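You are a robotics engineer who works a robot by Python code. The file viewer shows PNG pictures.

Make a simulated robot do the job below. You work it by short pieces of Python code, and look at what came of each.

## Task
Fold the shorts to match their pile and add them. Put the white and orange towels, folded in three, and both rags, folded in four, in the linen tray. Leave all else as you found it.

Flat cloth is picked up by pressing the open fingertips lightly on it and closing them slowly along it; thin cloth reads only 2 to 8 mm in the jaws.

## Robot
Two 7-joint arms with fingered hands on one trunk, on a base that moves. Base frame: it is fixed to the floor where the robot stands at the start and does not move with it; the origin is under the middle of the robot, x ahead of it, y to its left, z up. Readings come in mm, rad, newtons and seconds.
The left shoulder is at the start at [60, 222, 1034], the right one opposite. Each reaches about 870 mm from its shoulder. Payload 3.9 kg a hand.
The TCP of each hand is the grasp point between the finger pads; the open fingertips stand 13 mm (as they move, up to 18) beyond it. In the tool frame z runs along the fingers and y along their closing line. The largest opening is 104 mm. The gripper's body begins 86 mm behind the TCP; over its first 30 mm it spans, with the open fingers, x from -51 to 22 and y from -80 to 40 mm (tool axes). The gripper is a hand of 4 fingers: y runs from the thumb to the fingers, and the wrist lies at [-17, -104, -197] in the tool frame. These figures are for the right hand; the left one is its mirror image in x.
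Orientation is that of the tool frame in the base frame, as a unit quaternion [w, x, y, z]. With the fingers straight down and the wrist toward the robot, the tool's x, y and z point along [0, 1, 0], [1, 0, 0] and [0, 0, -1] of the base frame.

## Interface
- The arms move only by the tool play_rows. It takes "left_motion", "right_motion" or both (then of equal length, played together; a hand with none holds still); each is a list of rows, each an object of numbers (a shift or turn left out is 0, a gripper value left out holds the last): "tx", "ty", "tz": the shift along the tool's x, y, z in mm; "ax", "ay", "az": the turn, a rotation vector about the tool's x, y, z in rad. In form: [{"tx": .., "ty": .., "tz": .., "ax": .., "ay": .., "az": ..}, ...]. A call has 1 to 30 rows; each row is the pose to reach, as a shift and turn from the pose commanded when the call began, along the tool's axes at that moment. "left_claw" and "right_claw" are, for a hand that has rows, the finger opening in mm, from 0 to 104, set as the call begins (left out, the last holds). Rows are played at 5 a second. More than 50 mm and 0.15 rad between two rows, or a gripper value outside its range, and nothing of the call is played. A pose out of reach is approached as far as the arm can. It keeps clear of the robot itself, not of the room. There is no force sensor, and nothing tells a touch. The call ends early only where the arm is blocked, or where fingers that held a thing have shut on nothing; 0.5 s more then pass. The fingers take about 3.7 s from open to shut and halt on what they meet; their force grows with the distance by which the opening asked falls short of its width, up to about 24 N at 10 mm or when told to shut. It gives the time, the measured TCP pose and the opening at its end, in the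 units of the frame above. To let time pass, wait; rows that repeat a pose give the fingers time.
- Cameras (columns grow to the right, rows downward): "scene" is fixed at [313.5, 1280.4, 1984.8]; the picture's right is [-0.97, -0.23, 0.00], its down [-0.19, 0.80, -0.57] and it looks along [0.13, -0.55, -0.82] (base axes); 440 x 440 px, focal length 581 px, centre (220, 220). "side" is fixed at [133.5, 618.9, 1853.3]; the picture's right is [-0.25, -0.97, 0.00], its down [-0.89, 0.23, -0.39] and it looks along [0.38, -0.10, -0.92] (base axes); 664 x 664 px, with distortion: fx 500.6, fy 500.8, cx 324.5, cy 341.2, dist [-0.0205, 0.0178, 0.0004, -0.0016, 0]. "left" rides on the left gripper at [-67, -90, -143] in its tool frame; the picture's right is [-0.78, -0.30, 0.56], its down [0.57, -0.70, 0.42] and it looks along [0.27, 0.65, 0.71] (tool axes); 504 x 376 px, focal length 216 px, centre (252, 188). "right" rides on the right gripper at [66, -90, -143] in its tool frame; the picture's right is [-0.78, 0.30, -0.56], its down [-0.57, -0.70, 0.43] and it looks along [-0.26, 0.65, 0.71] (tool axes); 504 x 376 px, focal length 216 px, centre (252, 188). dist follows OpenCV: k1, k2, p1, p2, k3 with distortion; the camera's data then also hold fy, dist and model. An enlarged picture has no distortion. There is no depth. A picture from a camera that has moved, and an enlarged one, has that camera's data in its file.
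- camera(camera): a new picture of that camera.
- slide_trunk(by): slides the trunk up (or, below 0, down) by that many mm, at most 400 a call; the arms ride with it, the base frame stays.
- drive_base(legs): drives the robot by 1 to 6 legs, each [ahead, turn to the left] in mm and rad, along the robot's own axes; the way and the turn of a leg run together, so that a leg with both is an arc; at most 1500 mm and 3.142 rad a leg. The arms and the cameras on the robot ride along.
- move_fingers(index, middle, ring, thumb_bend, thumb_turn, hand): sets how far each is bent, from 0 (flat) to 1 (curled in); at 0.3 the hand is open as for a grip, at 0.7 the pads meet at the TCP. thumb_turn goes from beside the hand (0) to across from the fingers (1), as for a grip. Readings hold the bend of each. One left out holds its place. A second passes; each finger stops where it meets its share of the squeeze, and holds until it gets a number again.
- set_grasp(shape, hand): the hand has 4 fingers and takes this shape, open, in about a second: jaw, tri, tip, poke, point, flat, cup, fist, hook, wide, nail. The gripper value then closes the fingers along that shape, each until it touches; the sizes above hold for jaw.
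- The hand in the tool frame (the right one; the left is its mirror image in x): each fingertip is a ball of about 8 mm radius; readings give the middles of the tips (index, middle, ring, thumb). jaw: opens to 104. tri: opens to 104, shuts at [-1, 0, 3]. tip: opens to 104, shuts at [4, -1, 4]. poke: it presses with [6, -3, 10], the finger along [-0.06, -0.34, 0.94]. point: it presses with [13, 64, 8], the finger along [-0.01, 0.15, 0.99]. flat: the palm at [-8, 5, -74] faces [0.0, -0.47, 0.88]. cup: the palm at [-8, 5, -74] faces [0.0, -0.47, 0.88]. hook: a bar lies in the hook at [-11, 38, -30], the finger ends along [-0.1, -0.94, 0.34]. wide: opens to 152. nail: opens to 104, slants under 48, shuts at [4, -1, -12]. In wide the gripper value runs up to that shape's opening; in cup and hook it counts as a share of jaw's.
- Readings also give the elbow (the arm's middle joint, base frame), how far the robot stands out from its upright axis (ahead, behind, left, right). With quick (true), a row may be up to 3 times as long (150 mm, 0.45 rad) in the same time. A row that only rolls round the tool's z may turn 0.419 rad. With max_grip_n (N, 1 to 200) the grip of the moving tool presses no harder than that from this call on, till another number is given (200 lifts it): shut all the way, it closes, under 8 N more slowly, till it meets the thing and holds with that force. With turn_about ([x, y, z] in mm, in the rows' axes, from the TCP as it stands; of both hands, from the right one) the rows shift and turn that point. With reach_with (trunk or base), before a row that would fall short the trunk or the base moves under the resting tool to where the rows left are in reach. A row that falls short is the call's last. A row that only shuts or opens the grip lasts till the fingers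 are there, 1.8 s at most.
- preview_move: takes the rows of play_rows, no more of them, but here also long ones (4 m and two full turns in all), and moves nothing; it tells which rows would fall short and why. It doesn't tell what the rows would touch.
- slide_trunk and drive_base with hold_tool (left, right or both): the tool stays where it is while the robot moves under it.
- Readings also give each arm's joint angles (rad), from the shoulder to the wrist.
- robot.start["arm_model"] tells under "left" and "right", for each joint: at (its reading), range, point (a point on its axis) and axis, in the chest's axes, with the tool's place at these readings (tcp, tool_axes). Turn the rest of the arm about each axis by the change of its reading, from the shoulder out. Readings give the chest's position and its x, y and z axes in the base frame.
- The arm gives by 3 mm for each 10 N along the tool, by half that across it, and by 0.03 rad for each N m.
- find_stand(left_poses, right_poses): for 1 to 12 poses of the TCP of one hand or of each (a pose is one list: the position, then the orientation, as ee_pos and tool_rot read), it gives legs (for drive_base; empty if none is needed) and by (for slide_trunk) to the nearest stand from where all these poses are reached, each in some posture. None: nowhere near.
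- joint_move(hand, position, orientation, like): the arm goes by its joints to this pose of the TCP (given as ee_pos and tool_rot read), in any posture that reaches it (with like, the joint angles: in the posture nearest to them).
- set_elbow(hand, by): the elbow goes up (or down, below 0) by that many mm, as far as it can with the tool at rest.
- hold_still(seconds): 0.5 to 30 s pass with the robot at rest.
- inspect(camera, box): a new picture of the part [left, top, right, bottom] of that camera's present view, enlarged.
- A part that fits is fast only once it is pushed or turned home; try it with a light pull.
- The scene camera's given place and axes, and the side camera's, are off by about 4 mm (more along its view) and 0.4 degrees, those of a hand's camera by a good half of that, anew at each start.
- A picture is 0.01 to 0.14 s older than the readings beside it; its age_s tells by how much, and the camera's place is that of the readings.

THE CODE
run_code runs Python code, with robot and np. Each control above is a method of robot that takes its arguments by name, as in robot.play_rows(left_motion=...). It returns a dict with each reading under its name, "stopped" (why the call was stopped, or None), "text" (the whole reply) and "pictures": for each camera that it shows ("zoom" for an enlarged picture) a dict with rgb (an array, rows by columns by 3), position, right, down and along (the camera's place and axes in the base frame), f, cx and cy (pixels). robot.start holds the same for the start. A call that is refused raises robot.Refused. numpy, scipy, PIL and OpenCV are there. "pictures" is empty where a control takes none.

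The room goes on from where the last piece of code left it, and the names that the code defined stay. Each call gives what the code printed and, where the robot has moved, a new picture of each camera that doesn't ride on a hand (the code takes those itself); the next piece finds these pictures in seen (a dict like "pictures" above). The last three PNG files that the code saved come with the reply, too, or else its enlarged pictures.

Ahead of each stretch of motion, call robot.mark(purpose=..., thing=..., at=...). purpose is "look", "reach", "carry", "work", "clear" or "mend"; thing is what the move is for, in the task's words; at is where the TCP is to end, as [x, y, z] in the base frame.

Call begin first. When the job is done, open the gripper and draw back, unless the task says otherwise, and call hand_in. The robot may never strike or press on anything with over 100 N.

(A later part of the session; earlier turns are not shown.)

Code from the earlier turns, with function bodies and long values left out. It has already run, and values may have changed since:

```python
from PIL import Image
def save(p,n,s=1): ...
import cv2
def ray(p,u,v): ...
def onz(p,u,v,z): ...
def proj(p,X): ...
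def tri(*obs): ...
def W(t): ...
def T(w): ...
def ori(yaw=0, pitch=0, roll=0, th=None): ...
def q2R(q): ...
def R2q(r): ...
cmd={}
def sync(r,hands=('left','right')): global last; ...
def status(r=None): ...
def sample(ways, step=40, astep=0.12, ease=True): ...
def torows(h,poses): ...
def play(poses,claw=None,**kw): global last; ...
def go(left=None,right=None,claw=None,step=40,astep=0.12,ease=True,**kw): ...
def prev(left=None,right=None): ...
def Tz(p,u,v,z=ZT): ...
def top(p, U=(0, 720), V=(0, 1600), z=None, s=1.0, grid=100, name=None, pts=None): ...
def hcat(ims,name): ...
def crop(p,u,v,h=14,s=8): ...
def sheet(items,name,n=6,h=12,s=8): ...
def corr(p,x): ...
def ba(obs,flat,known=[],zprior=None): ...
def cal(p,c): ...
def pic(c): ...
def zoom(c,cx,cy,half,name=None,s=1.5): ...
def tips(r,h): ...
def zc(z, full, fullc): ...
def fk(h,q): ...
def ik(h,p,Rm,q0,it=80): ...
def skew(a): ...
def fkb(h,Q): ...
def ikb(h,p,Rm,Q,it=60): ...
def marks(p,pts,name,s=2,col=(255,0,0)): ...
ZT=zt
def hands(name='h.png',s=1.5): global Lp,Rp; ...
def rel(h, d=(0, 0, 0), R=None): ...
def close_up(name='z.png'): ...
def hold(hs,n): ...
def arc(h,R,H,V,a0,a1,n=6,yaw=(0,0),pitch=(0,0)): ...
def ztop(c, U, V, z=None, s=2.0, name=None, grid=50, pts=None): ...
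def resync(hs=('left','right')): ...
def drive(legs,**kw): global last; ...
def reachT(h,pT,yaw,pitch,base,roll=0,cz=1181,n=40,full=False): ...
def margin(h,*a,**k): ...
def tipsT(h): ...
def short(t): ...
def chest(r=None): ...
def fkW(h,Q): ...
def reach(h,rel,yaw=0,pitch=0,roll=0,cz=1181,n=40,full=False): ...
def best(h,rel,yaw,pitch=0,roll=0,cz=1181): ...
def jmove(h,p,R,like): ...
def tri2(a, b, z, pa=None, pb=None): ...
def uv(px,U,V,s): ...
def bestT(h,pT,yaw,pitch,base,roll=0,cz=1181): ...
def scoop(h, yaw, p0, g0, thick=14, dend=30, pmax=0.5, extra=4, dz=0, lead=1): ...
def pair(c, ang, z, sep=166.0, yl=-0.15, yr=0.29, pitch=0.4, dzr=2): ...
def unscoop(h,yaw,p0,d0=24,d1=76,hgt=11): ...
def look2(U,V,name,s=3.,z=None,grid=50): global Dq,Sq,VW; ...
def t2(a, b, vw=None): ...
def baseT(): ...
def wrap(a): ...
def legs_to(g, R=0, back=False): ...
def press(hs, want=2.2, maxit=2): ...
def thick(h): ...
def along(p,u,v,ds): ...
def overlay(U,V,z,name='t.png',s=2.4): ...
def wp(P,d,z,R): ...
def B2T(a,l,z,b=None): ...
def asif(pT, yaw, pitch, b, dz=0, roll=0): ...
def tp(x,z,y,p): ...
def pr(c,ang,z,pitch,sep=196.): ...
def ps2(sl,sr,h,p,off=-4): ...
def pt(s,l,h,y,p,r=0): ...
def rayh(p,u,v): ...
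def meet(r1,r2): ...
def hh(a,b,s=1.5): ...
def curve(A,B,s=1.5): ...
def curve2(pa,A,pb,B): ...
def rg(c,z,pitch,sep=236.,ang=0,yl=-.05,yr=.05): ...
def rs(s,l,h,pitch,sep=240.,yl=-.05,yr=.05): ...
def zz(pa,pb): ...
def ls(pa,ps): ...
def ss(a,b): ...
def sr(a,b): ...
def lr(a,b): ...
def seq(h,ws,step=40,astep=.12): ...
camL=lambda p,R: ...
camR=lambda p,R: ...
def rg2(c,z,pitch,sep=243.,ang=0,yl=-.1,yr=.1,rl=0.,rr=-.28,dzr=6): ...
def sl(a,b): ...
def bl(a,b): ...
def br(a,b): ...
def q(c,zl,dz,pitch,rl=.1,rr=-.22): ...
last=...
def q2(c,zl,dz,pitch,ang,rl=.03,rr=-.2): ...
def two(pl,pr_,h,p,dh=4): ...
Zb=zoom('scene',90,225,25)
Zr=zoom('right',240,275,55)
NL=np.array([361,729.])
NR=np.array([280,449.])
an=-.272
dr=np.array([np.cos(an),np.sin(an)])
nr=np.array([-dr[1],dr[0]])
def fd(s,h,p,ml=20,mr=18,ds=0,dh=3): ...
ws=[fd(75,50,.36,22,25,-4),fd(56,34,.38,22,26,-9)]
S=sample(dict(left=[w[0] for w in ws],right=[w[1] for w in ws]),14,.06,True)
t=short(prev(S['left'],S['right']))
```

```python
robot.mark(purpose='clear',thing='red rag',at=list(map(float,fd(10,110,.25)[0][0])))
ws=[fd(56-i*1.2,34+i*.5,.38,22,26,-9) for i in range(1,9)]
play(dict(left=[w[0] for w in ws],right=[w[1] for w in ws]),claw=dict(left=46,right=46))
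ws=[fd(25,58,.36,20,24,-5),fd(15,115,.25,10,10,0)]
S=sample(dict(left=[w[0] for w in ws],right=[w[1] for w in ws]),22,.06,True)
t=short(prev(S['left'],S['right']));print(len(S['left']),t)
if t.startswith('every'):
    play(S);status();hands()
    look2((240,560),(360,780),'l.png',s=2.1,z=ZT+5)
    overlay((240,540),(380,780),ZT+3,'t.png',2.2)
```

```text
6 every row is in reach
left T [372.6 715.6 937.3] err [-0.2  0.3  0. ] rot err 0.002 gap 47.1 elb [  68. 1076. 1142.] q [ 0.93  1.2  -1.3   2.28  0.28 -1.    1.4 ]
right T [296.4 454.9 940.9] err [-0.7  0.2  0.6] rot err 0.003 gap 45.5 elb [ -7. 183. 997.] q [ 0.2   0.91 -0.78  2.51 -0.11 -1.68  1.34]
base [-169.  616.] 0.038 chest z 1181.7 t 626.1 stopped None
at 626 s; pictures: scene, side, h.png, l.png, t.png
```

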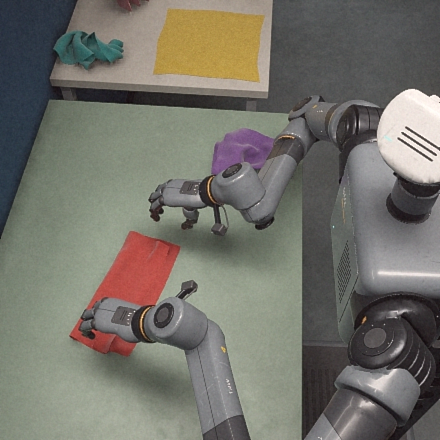

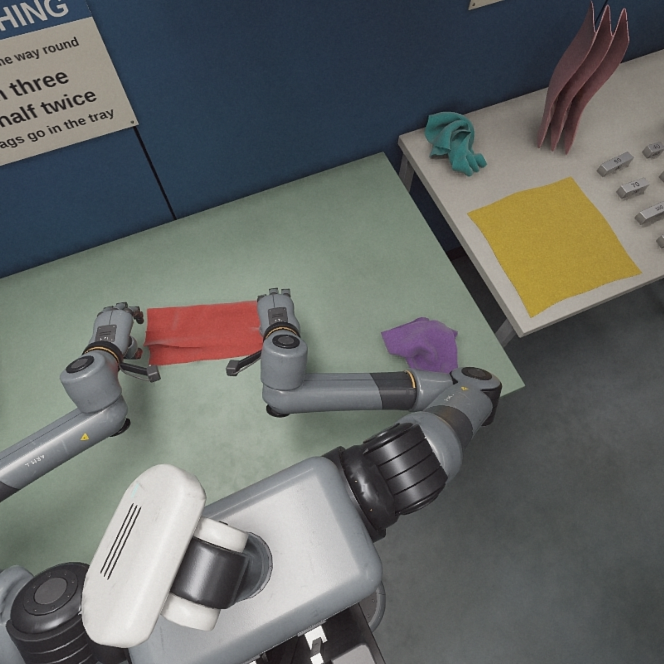

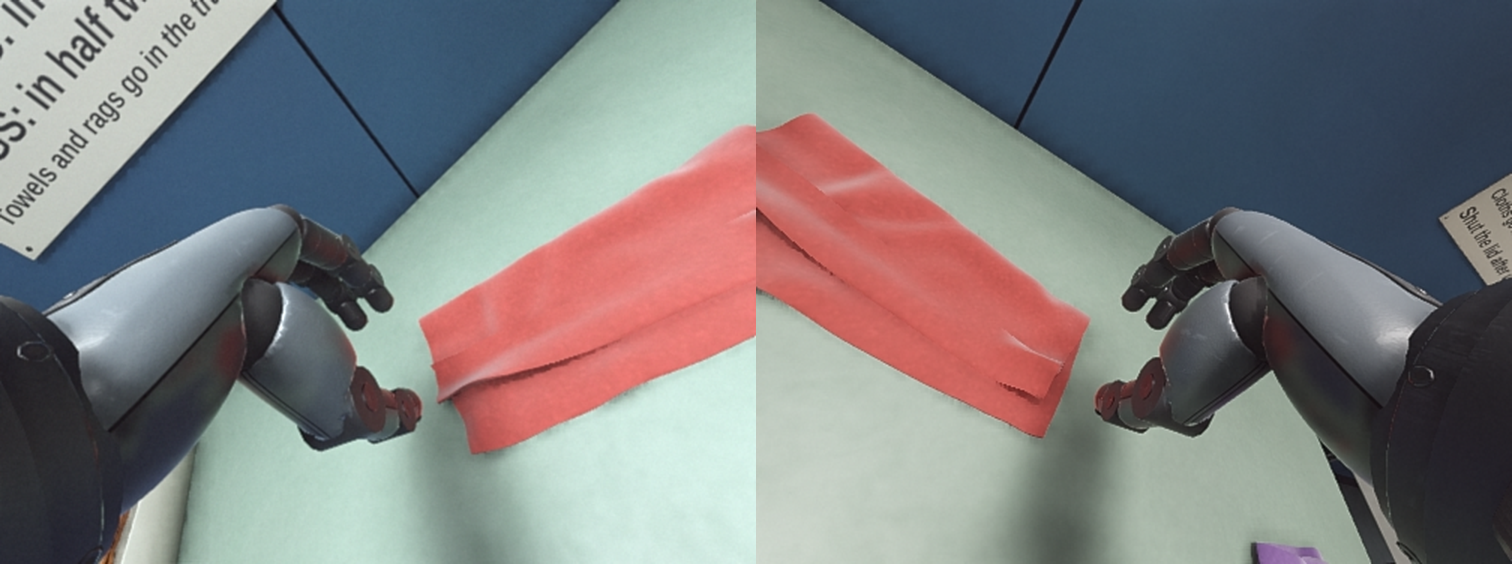

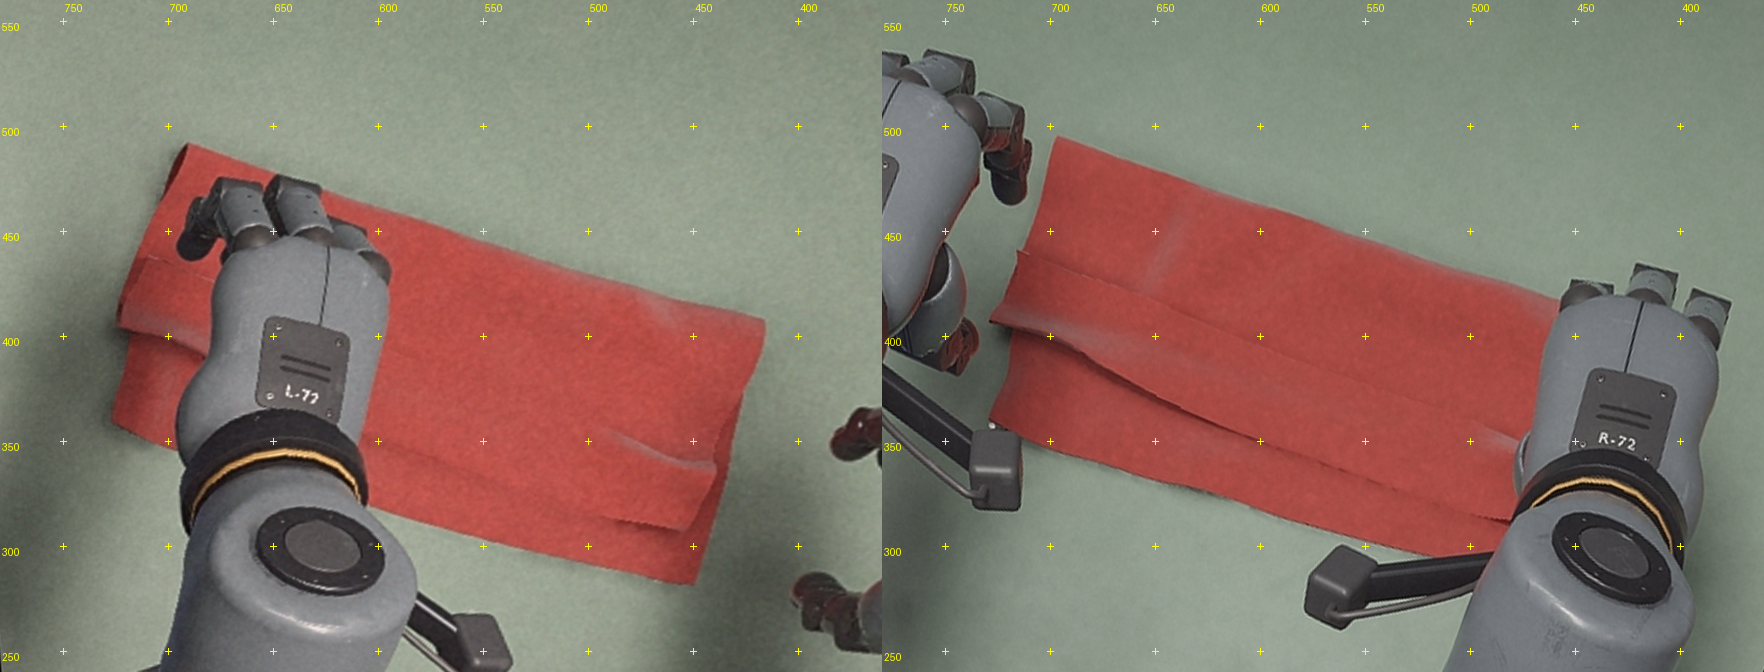

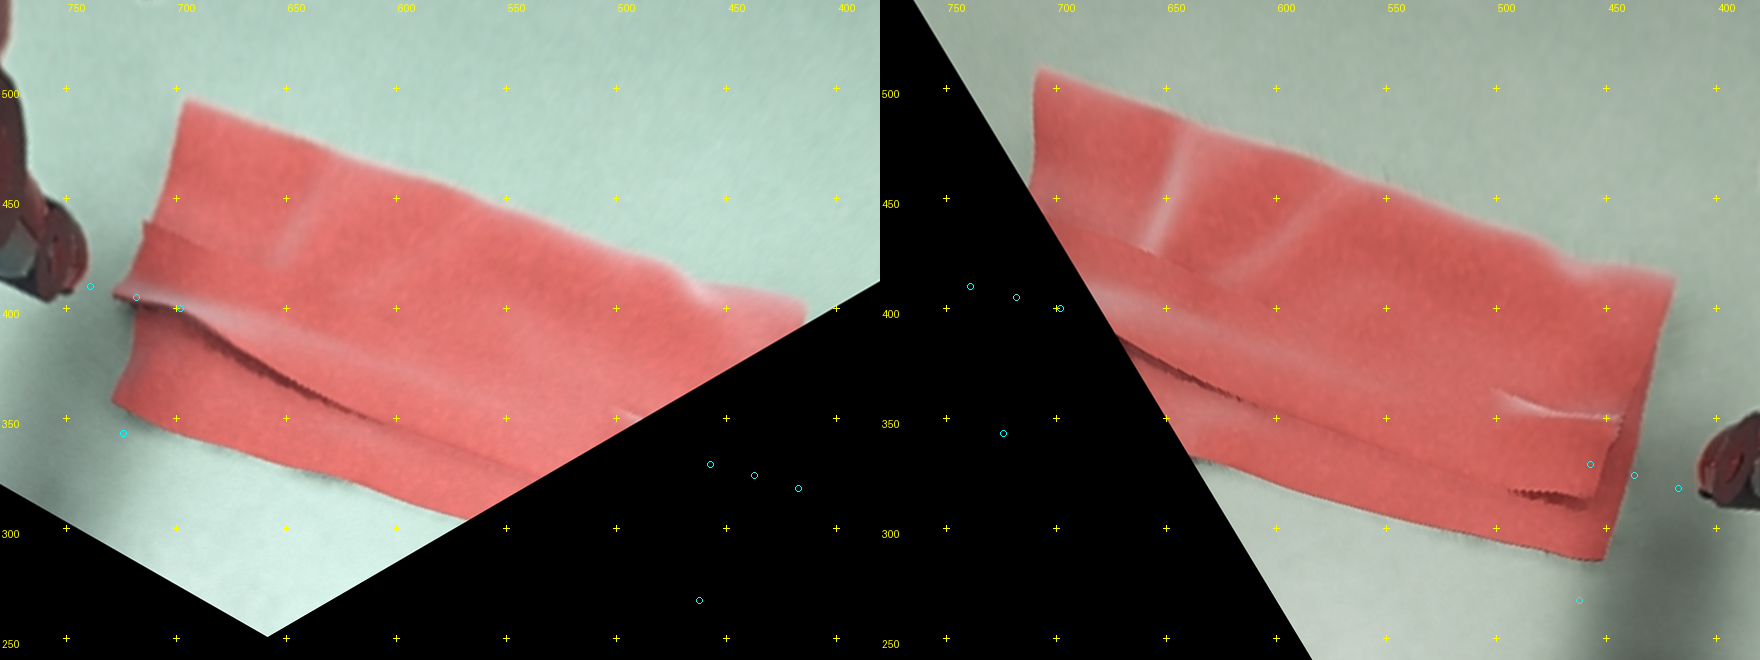

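```python
a=zoom('left',325,250,55);b=zoom('right',185,245,55)
hcat([Image.fromarray(p['rgb']).resize((1008,752),Image.LANCZOS) for p in(a,b)],'z.png')
Zb=zoom('scene',92,335,26);Zb2=zoom('scene',155,250,26)
hcat([Image.fromarray(p['rgb']).resize((900,900),Image.LANCZOS) for p in(Zb,Zb2)],'a.png')
```

```text
at 626 s; pictures: a.png
```

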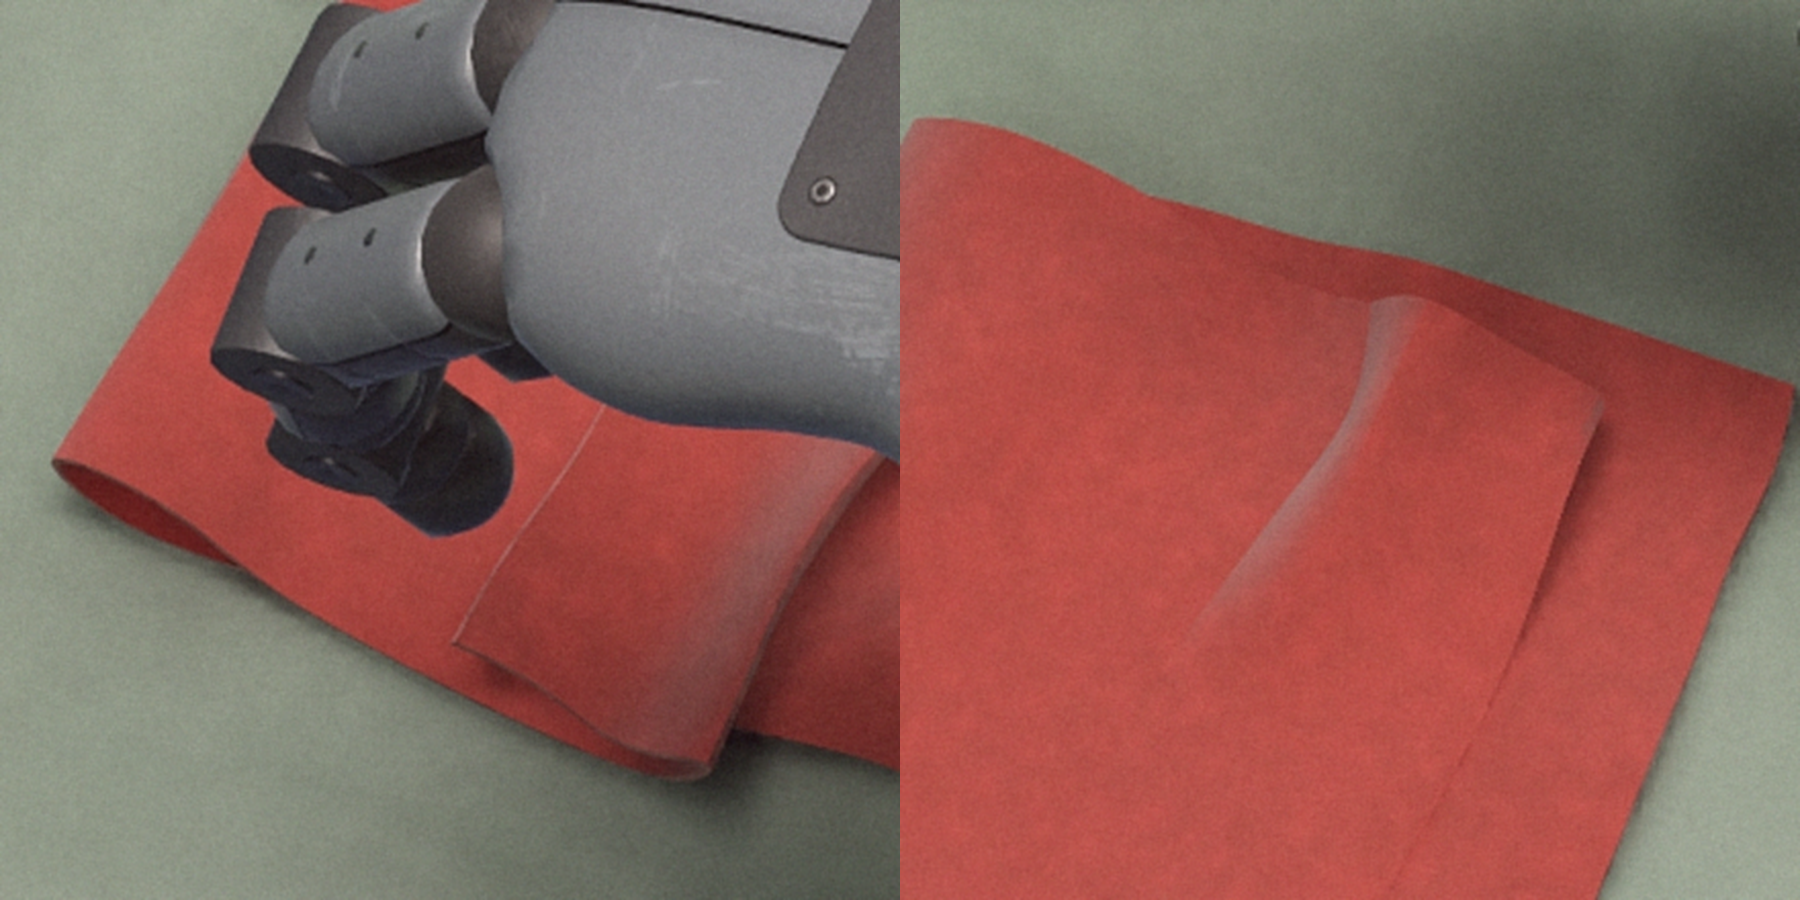

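View /workdir/runs/start0/z.png

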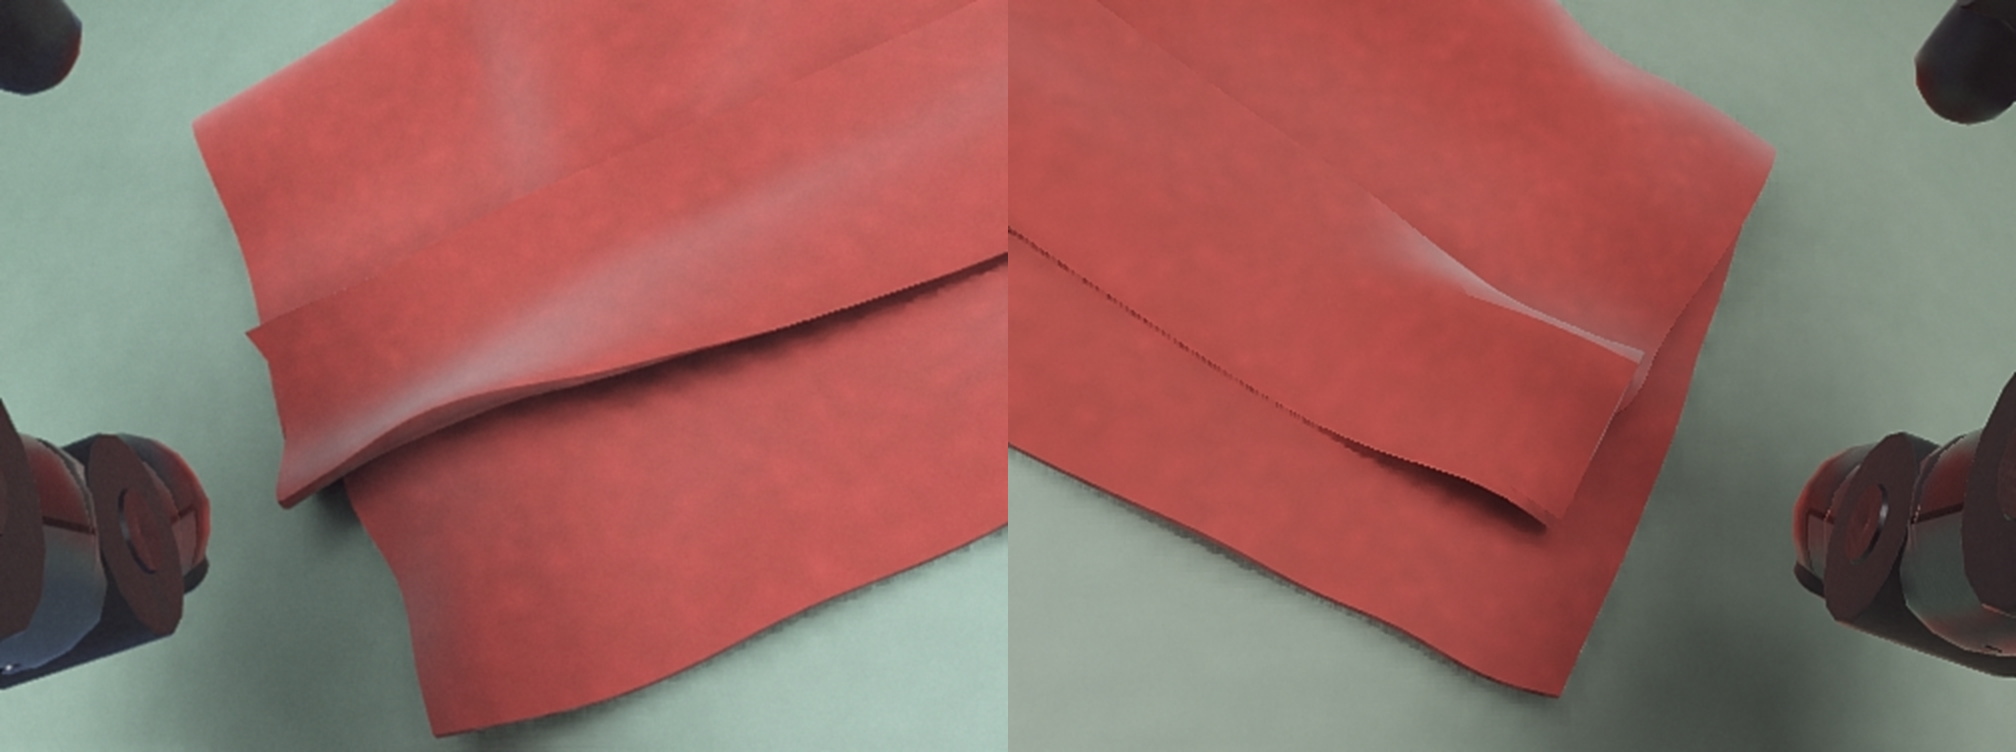

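```python
Zbc=cal(Zb,'scene');Zbc2=cal(Zb2,'scene');Za,Zr=a,b
def tl(pa,ps):
    p,e=meet(rayh(Za,pa[0]/2,pa[1]/2),rayh(Zbc,ps[0]*440/900,ps[1]*440/900));return T(p).round(1),round(e,1)
def tr(pa,ps):
    p,e=meet(rayh(Zr,(pa[0]-1008)/2,pa[1]/2),rayh(Zbc2,(ps[0]-900)*440/900,ps[1]*440/900));return T(p).round(1),round(e,1)
print('L free corner',tl((247,333),(456,642)),'\nL lip',tl((282,503),(708,770)),'\nL crease',tl((193,125),(53,462)))
print('R free corner',tr((1642,355),(1420,297)),'\nR lip',tr((1553,520),(1606,402)),'\nR lower corner',tr((1560,697),(1793,385)),'\nR crease',tr((1775,152),(915,120)))
look2((340,510),(640,760),'l.png',s=6,z=ZT+8,grid=20)
```

```text
L free corner (array([433.9, 714.9, 834.2]), np.float64(5.8)) 
L lip (array([400.3, 728.3, 835.1]), np.float64(5.0)) 
L crease (array([488.3, 696.1, 833.2]), np.float64(6.3))
R free corner (array([329.2, 457.4, 858.2]), np.float64(1.8)) 
R lip (array([305. , 462.1, 843.3]), np.float64(2.6)) 
R lower corner (array([281.3, 454. , 837.6]), np.float64(2.8)) 
R crease (array([406. , 420.7, 834.9]), np.float64(0.4))
at 626 s; pictures: l.png
```

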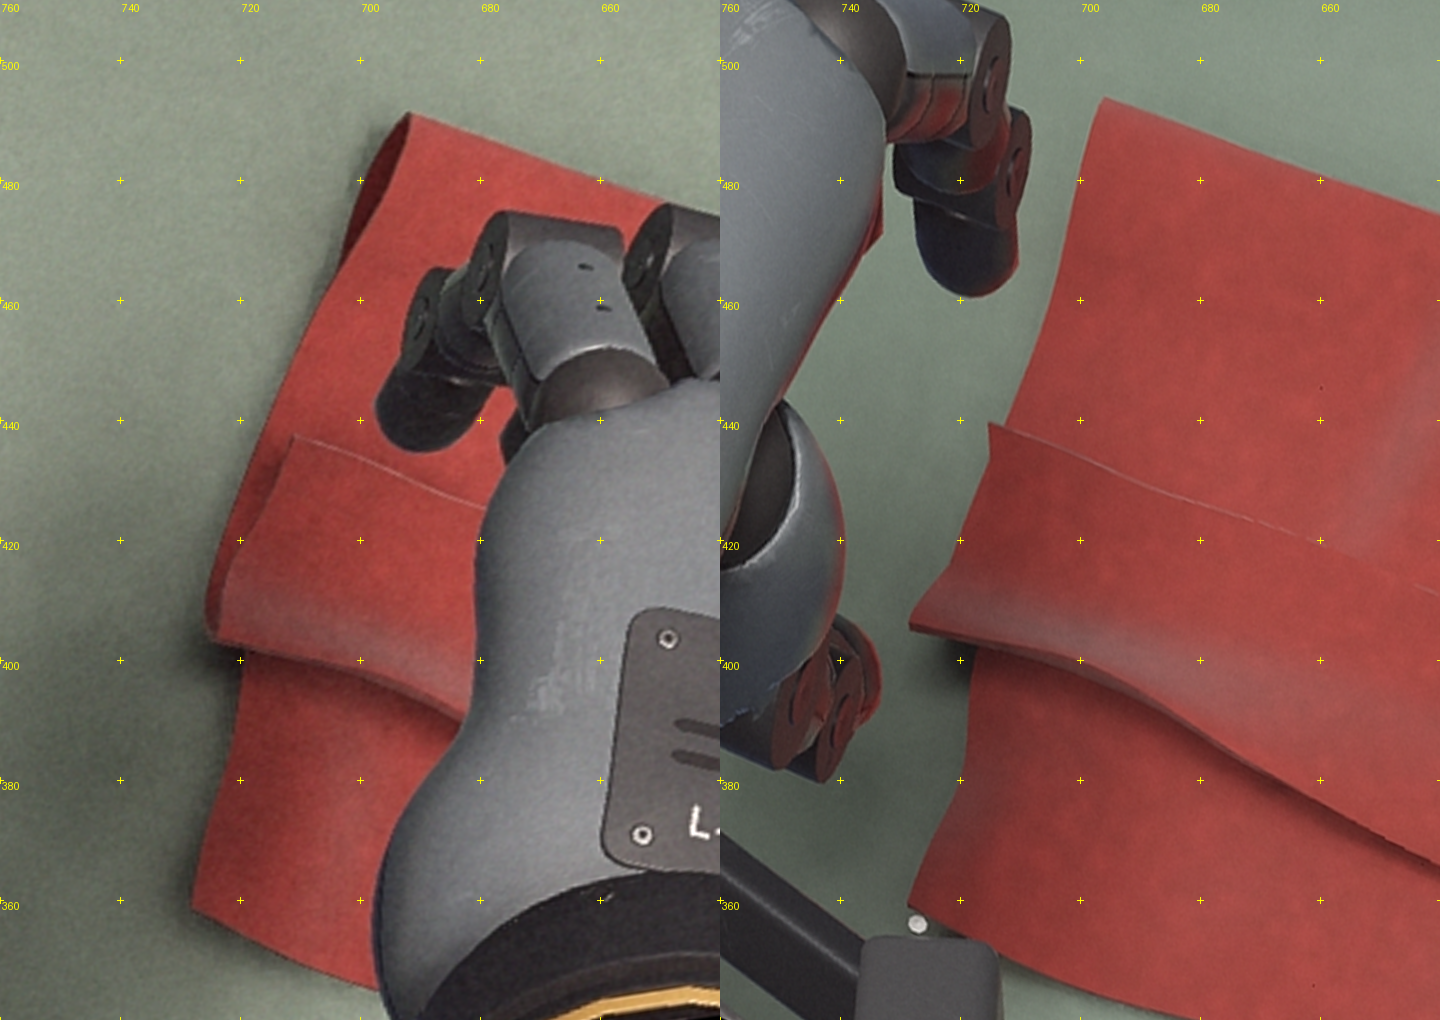

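```python
from PIL import ImageOps,ImageFilter
def enh(im):
    g=np.array(im)[...,:].astype(float);y=g[...,0]*.5+g[...,1]*.3+g[...,2]*.2
    y=y-cv2.GaussianBlur(y,(0,0),18);return Image.fromarray(np.clip(128+y*7,0,255).astype(np.uint8)).convert('RGB')
A1,_=ztop('side',(270,470),(570,750),ZT+6,5.2,None,0);A2,_=ztop('side',(270,470),(420,600),ZT+6,5.2,None,0)
hcat([enh(A1),enh(A2)],'l.png')
B2,_=ztop('scene',(270,470),(410,640),ZT+6,5.2,None,0)
Zm=zoom('right',110,200,85)
hcat([enh(B2),enh(Image.fromarray(Zm['rgb']).resize((1008,752),Image.LANCZOS))],'a.png')
```

```text
at 626 s; pictures: l.png
```

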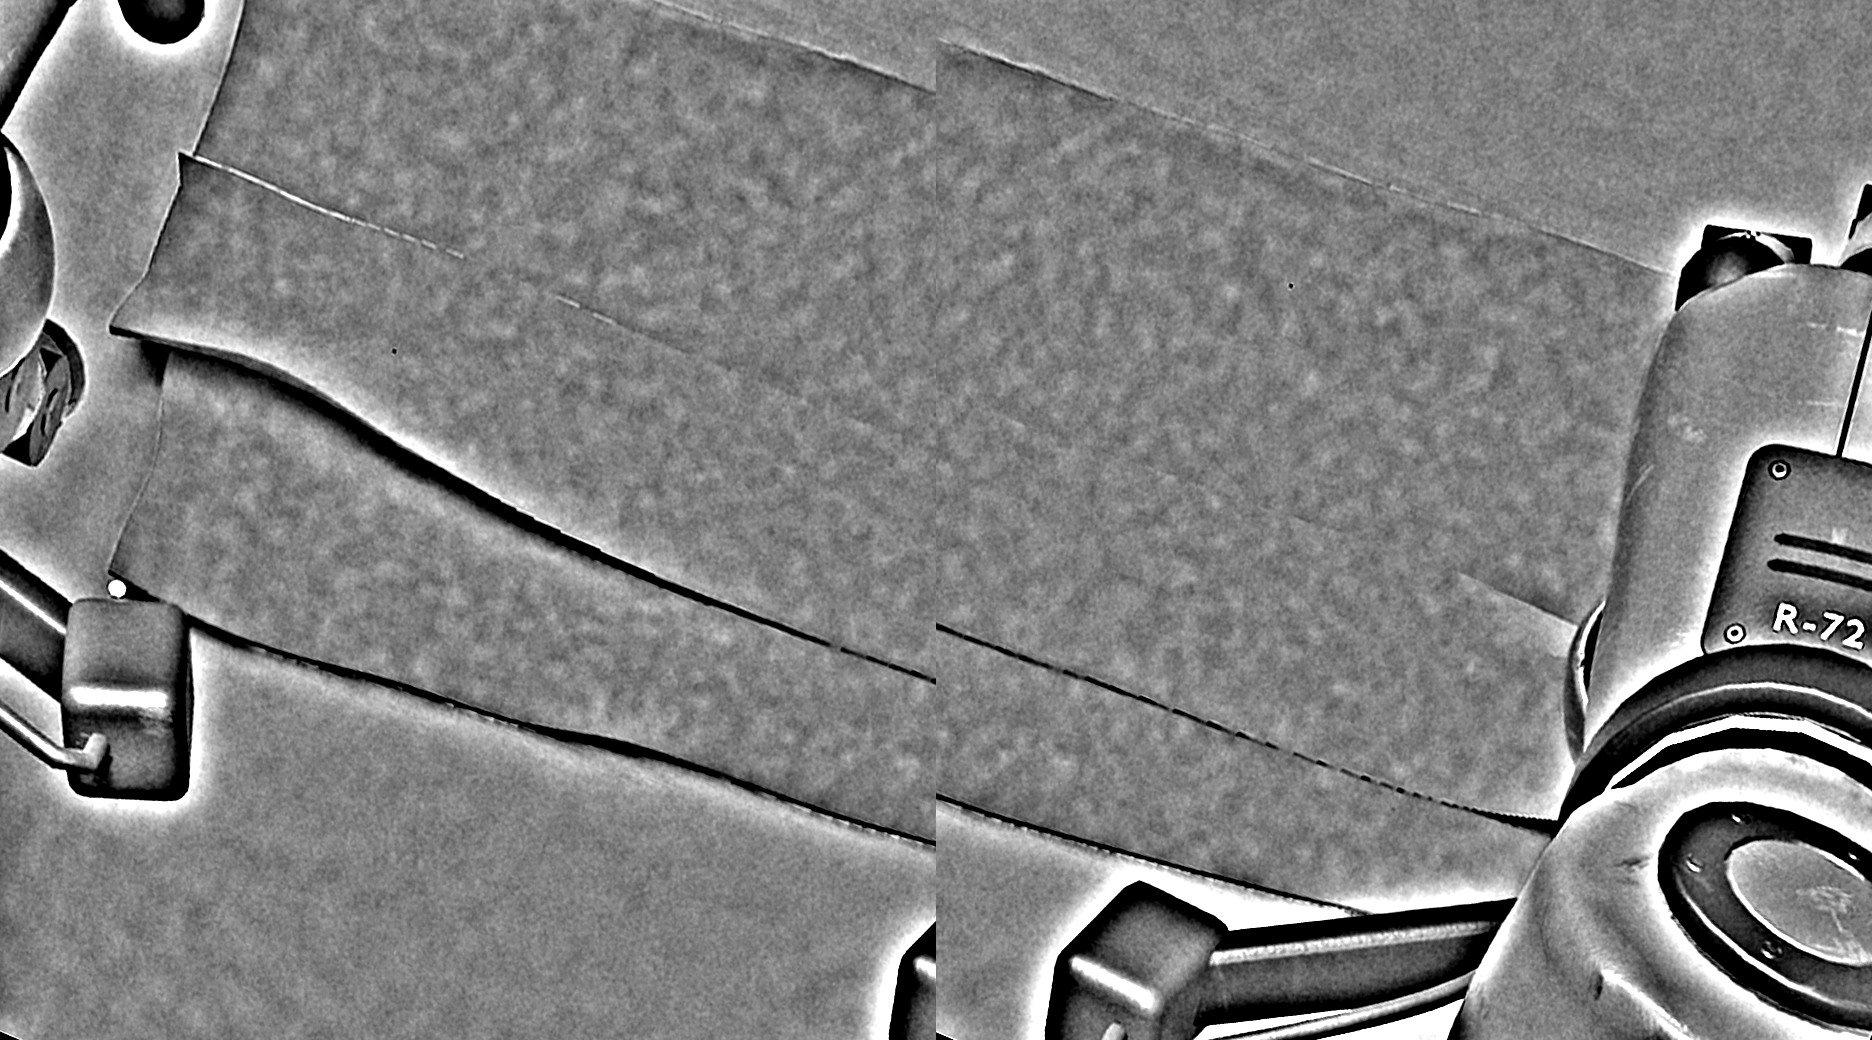

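View /workdir/runs/start0/a.png

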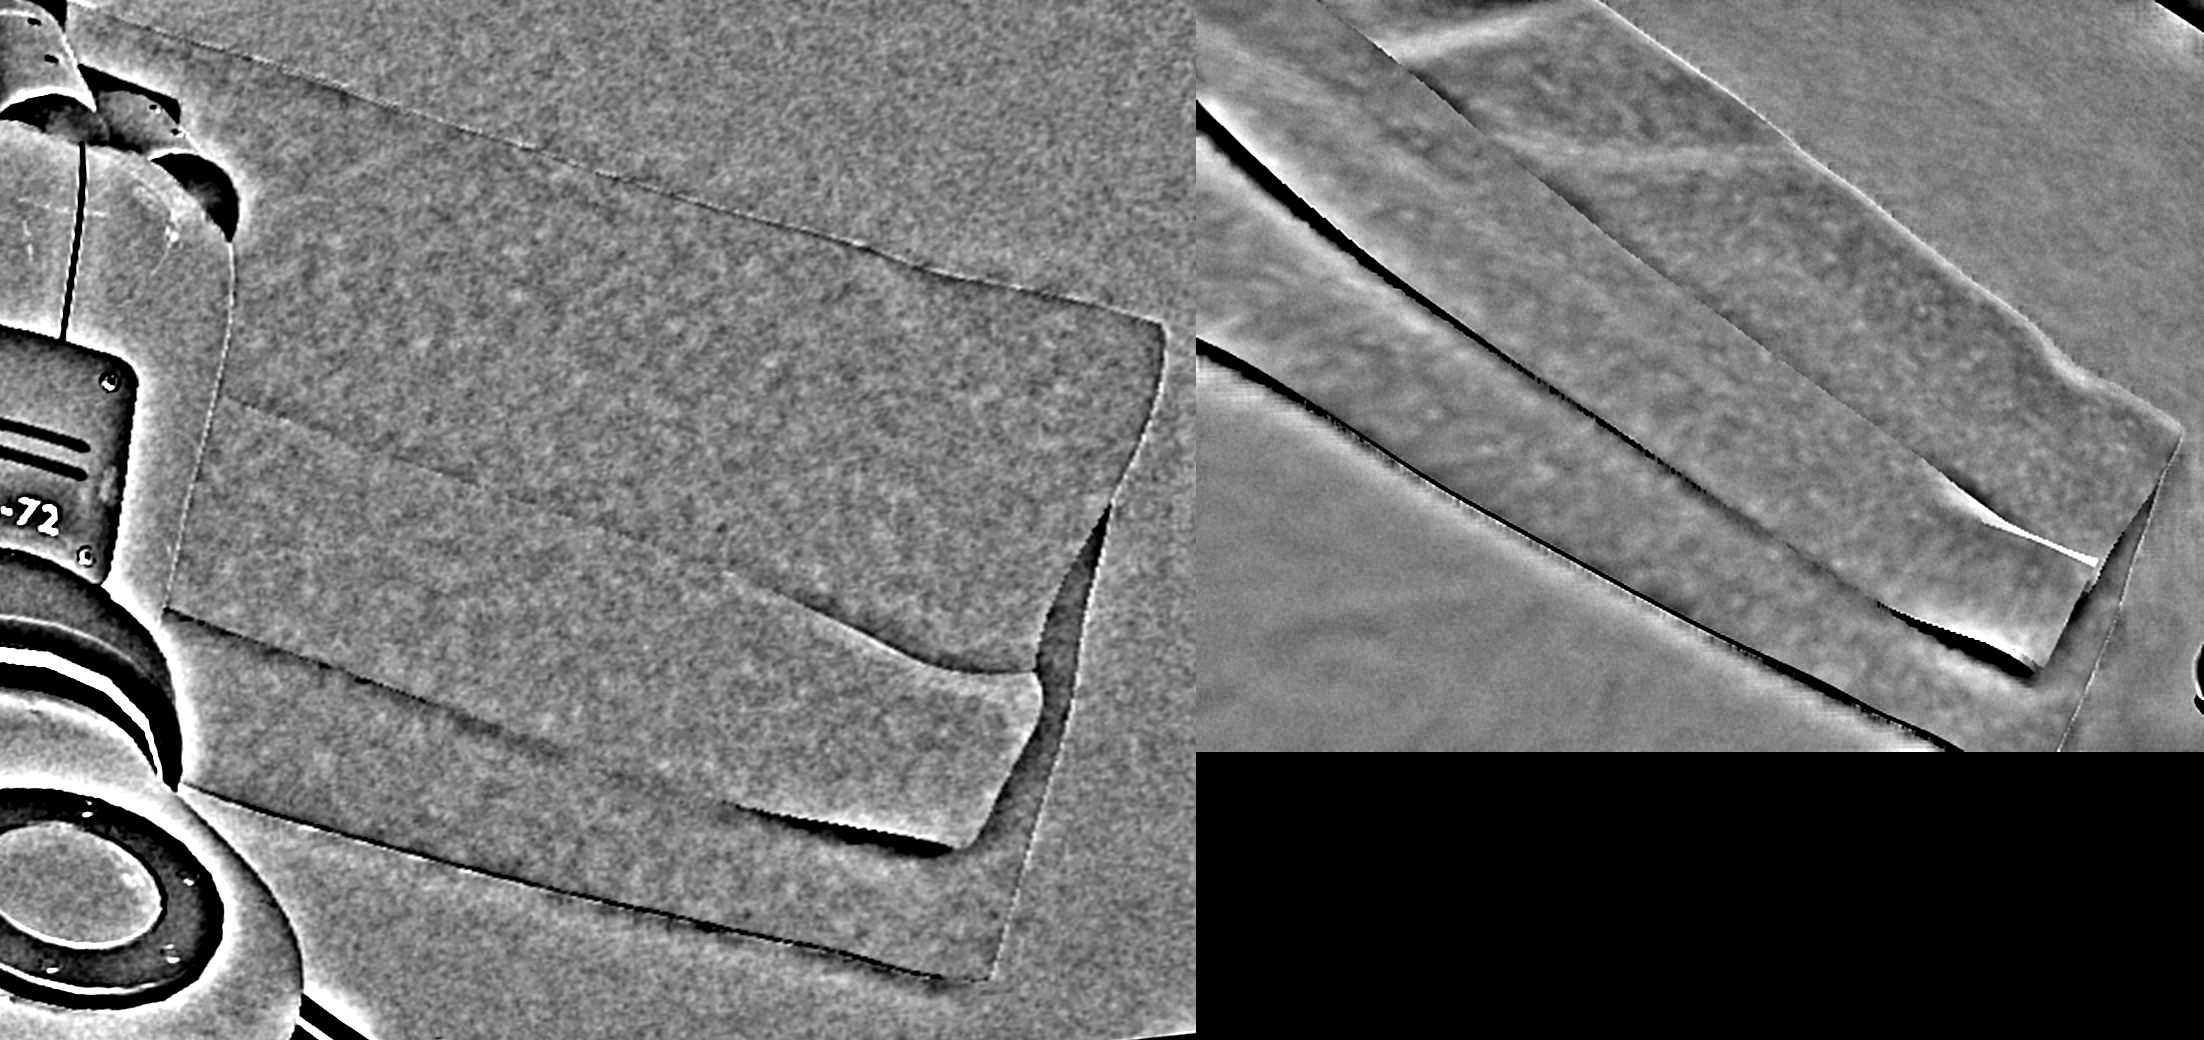

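```python
yh=-.33;ef=np.array([-np.cos(yh),-np.sin(yh)])
HL=np.array([428.,697.]);HR=np.array([350.,465.]);Z0=dict(left=818.,right=824.5)   # told z of the table for each hand
def fing(h,x,hh_,p=-.18,gap=56):
    R=ori(yh,p);P=(HL if h=='left' else HR)+ef*x
    return (W([*P,Z0[h]+hh_])-R.apply([0,(gap+16)/2,4]),R)
arc=[(-16,13),(-10,13),(-4,13.5),(-1,17),(2.4,20.6),(10.6,26.3),(22,28),(34,28),(46,27),(60,22)]
print(short(prev([fing('left',*a) for a in [(-18,40)]+arc+[(70,70)]],[fing('right',*a) for a in [(-18,40)]+arc+[(70,70)]])))
robot.mark(purpose='mend',thing='red rag',at=list(map(float,fing('left',60,22)[0])))
go([fing('left',-18,60,-.1),fing('left',-18,30)],[fing('right',-18,60,-.1),fing('right',-18,30)],claw=dict(left=56,right=56),step=25,astep=.1)
status();print(tipsT('left'),tipsT('right'));hands();overlay((260,510),(400,770),ZT+11,'t.png',2.5)
a=zoom('left',262,230,60);b=zoom('right',242,230,60)
hcat([Image.fromarray(p['rgb']).resize((1008,752),Image.LANCZOS) for p in(a,b)],'z.png')
```

```text
every row is in reach
left T [411.8 702.2 858. ] err [-0.4 -0.3 -0.4] rot err 0.005 gap 54.1 elb [ 139. 1010. 1141.] q [ 1.15  0.92 -1.4   1.85  0.95 -1.02  0.97]
right T [332.9 470.3 864.9] err [-1.3 -0.3  0. ] rot err 0.004 gap 54.1 elb [ 36. 234. 970.] q [ 0.34  0.69 -0.66  2.17  0.33 -1.75  1.26]
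base [-169.  616.] 0.038 chest z 1180.9 t 627.9 stopped None
[[441. 681. 848.]
 [447. 701. 848.]
 [456. 722. 852.]
 [377. 714. 862.]] [[369. 469. 853.]
 [361. 450. 854.]
 [355. 428. 858.]
 [299. 482. 869.]]
at 628 s; pictures: scene, side, h.png, t.png
```

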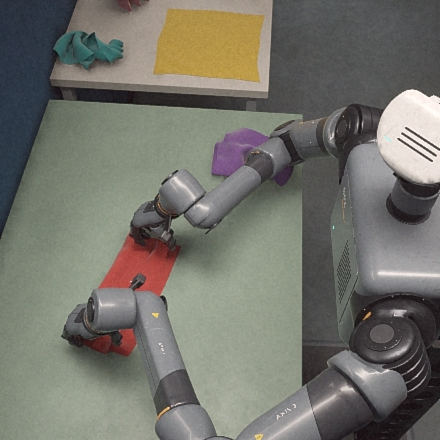

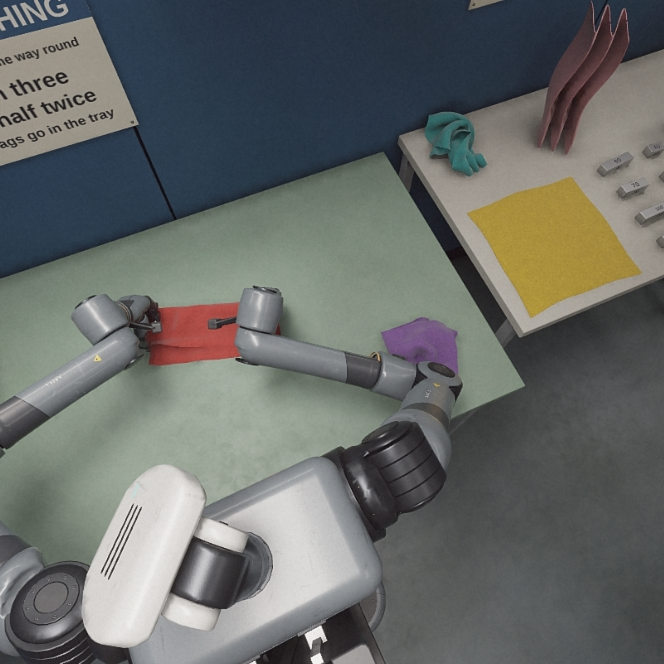

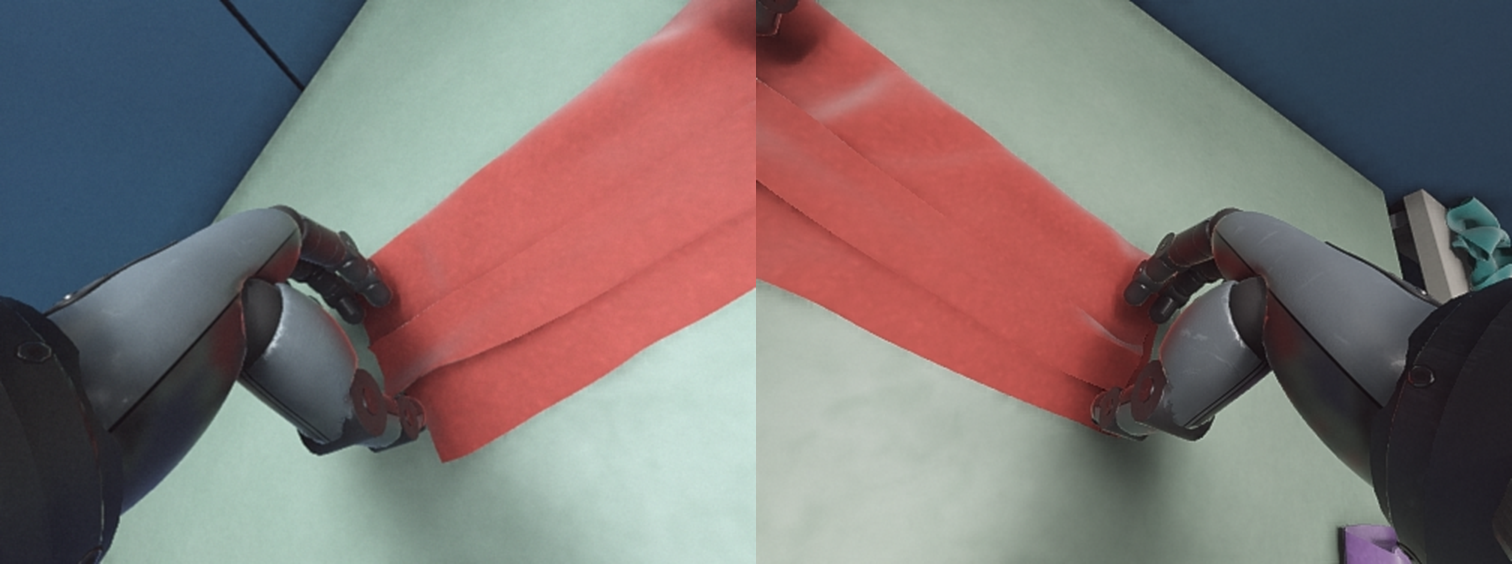

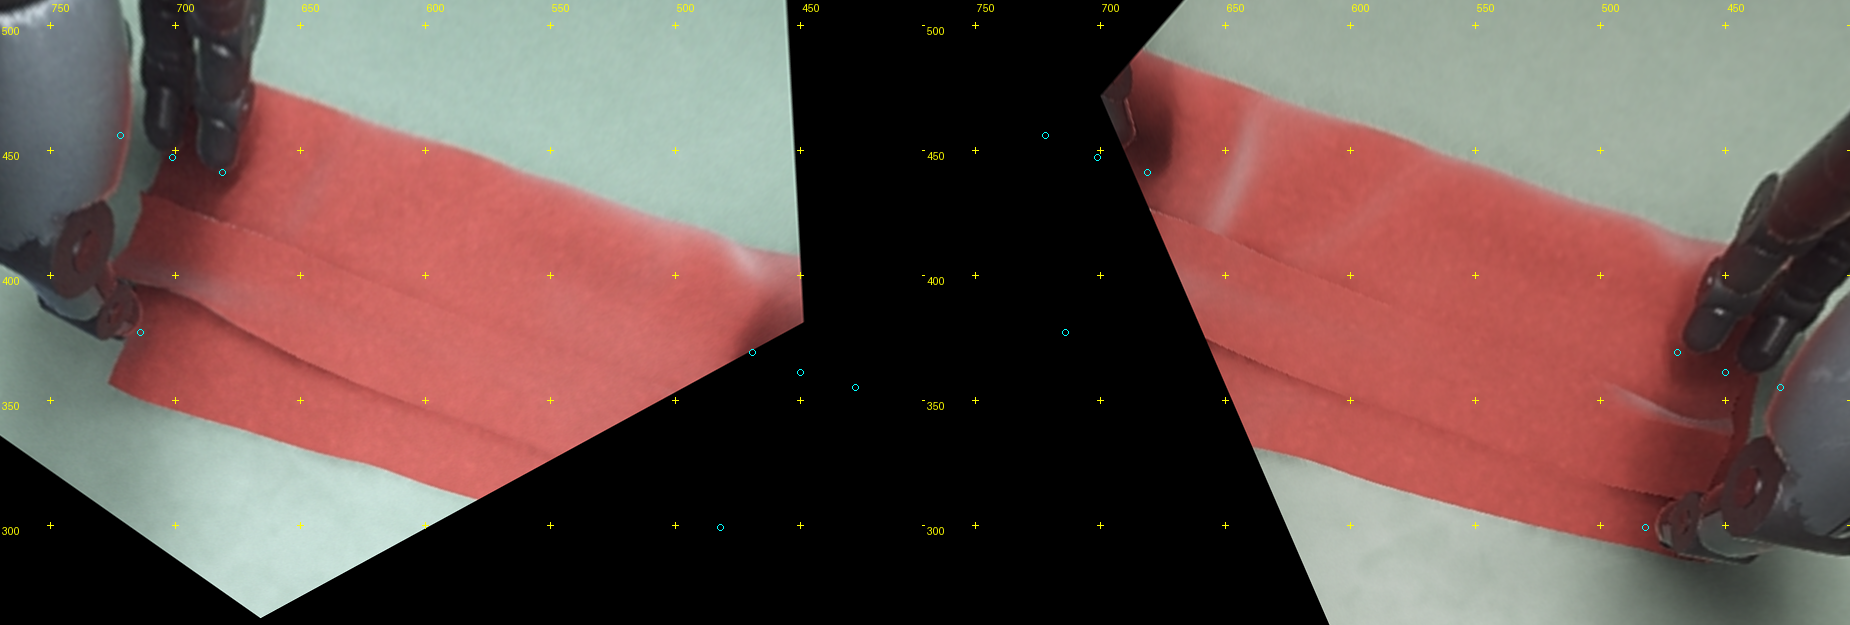

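View /workdir/runs/start0/z.png

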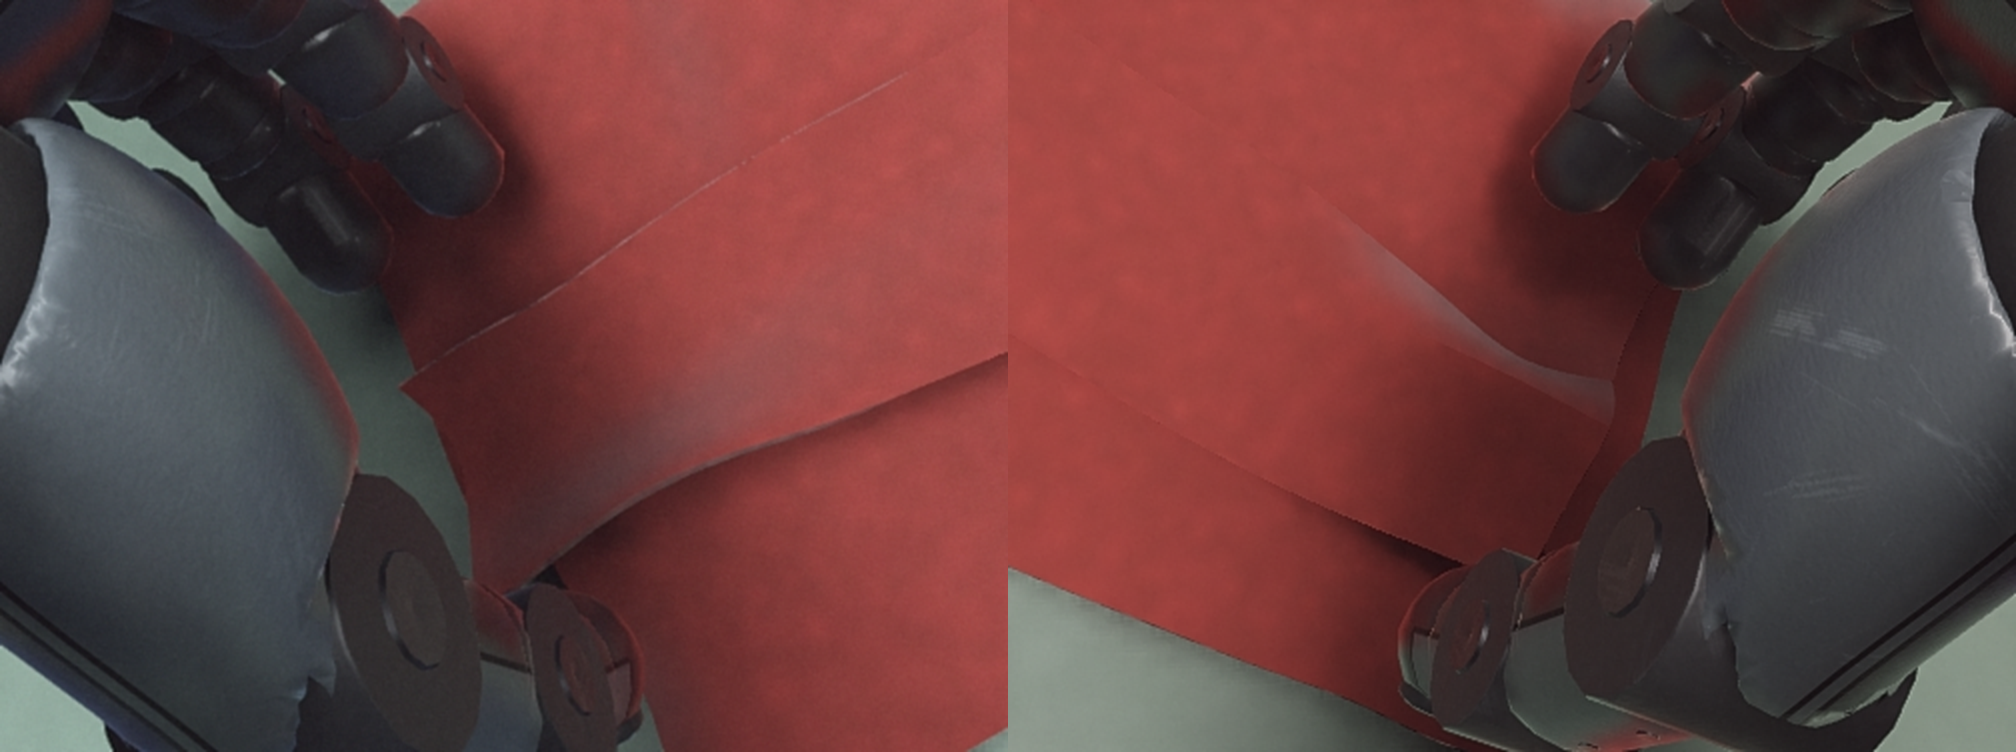

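```python
HL=np.array([426.5,697.]);HR=np.array([345.,466.])
a1=[(-18,22),(-17,15),(-14,12.5),(-9,12.5),(-5,12.5),(-2,14.5),(1,18),(4,22)]
play(dict(left=[fing('left',*a) for a in a1],right=[fing('right',*a) for a in a1]))
status();print(tipsT('left'),tipsT('right'))
a=zoom('left',262,230,60);b=zoom('right',242,230,60)
hcat([Image.fromarray(p['rgb']).resize((1008,752),Image.LANCZOS) for p in(a,b)],'z.png');hands()
```

```text
left T [389.4 709.7 850.3] err [-0.6  0.1 -0.1] rot err 0.005 gap 54.1 elb [ 126. 1024. 1138.] q [ 1.11  0.97 -1.4   1.93  0.89 -1.02  1.01]
right T [307.8 478.4 857.5] err [-0.6 -0.2  0.6] rot err 0.002 gap 54.1 elb [ 22. 230. 966.] q [ 0.29  0.7  -0.71  2.23  0.29 -1.77  1.31]
base [-169.  616.] 0.038 chest z 1180.9 t 629.9 stopped None
[[419. 688. 840.]
 [425. 709. 841.]
 [434. 730. 844.]
 [355. 721. 855.]] [[344. 477. 846.]
 [336. 458. 847.]
 [330. 436. 851.]
 [274. 490. 861.]]
at 630 s; pictures: scene, side, h.png
```

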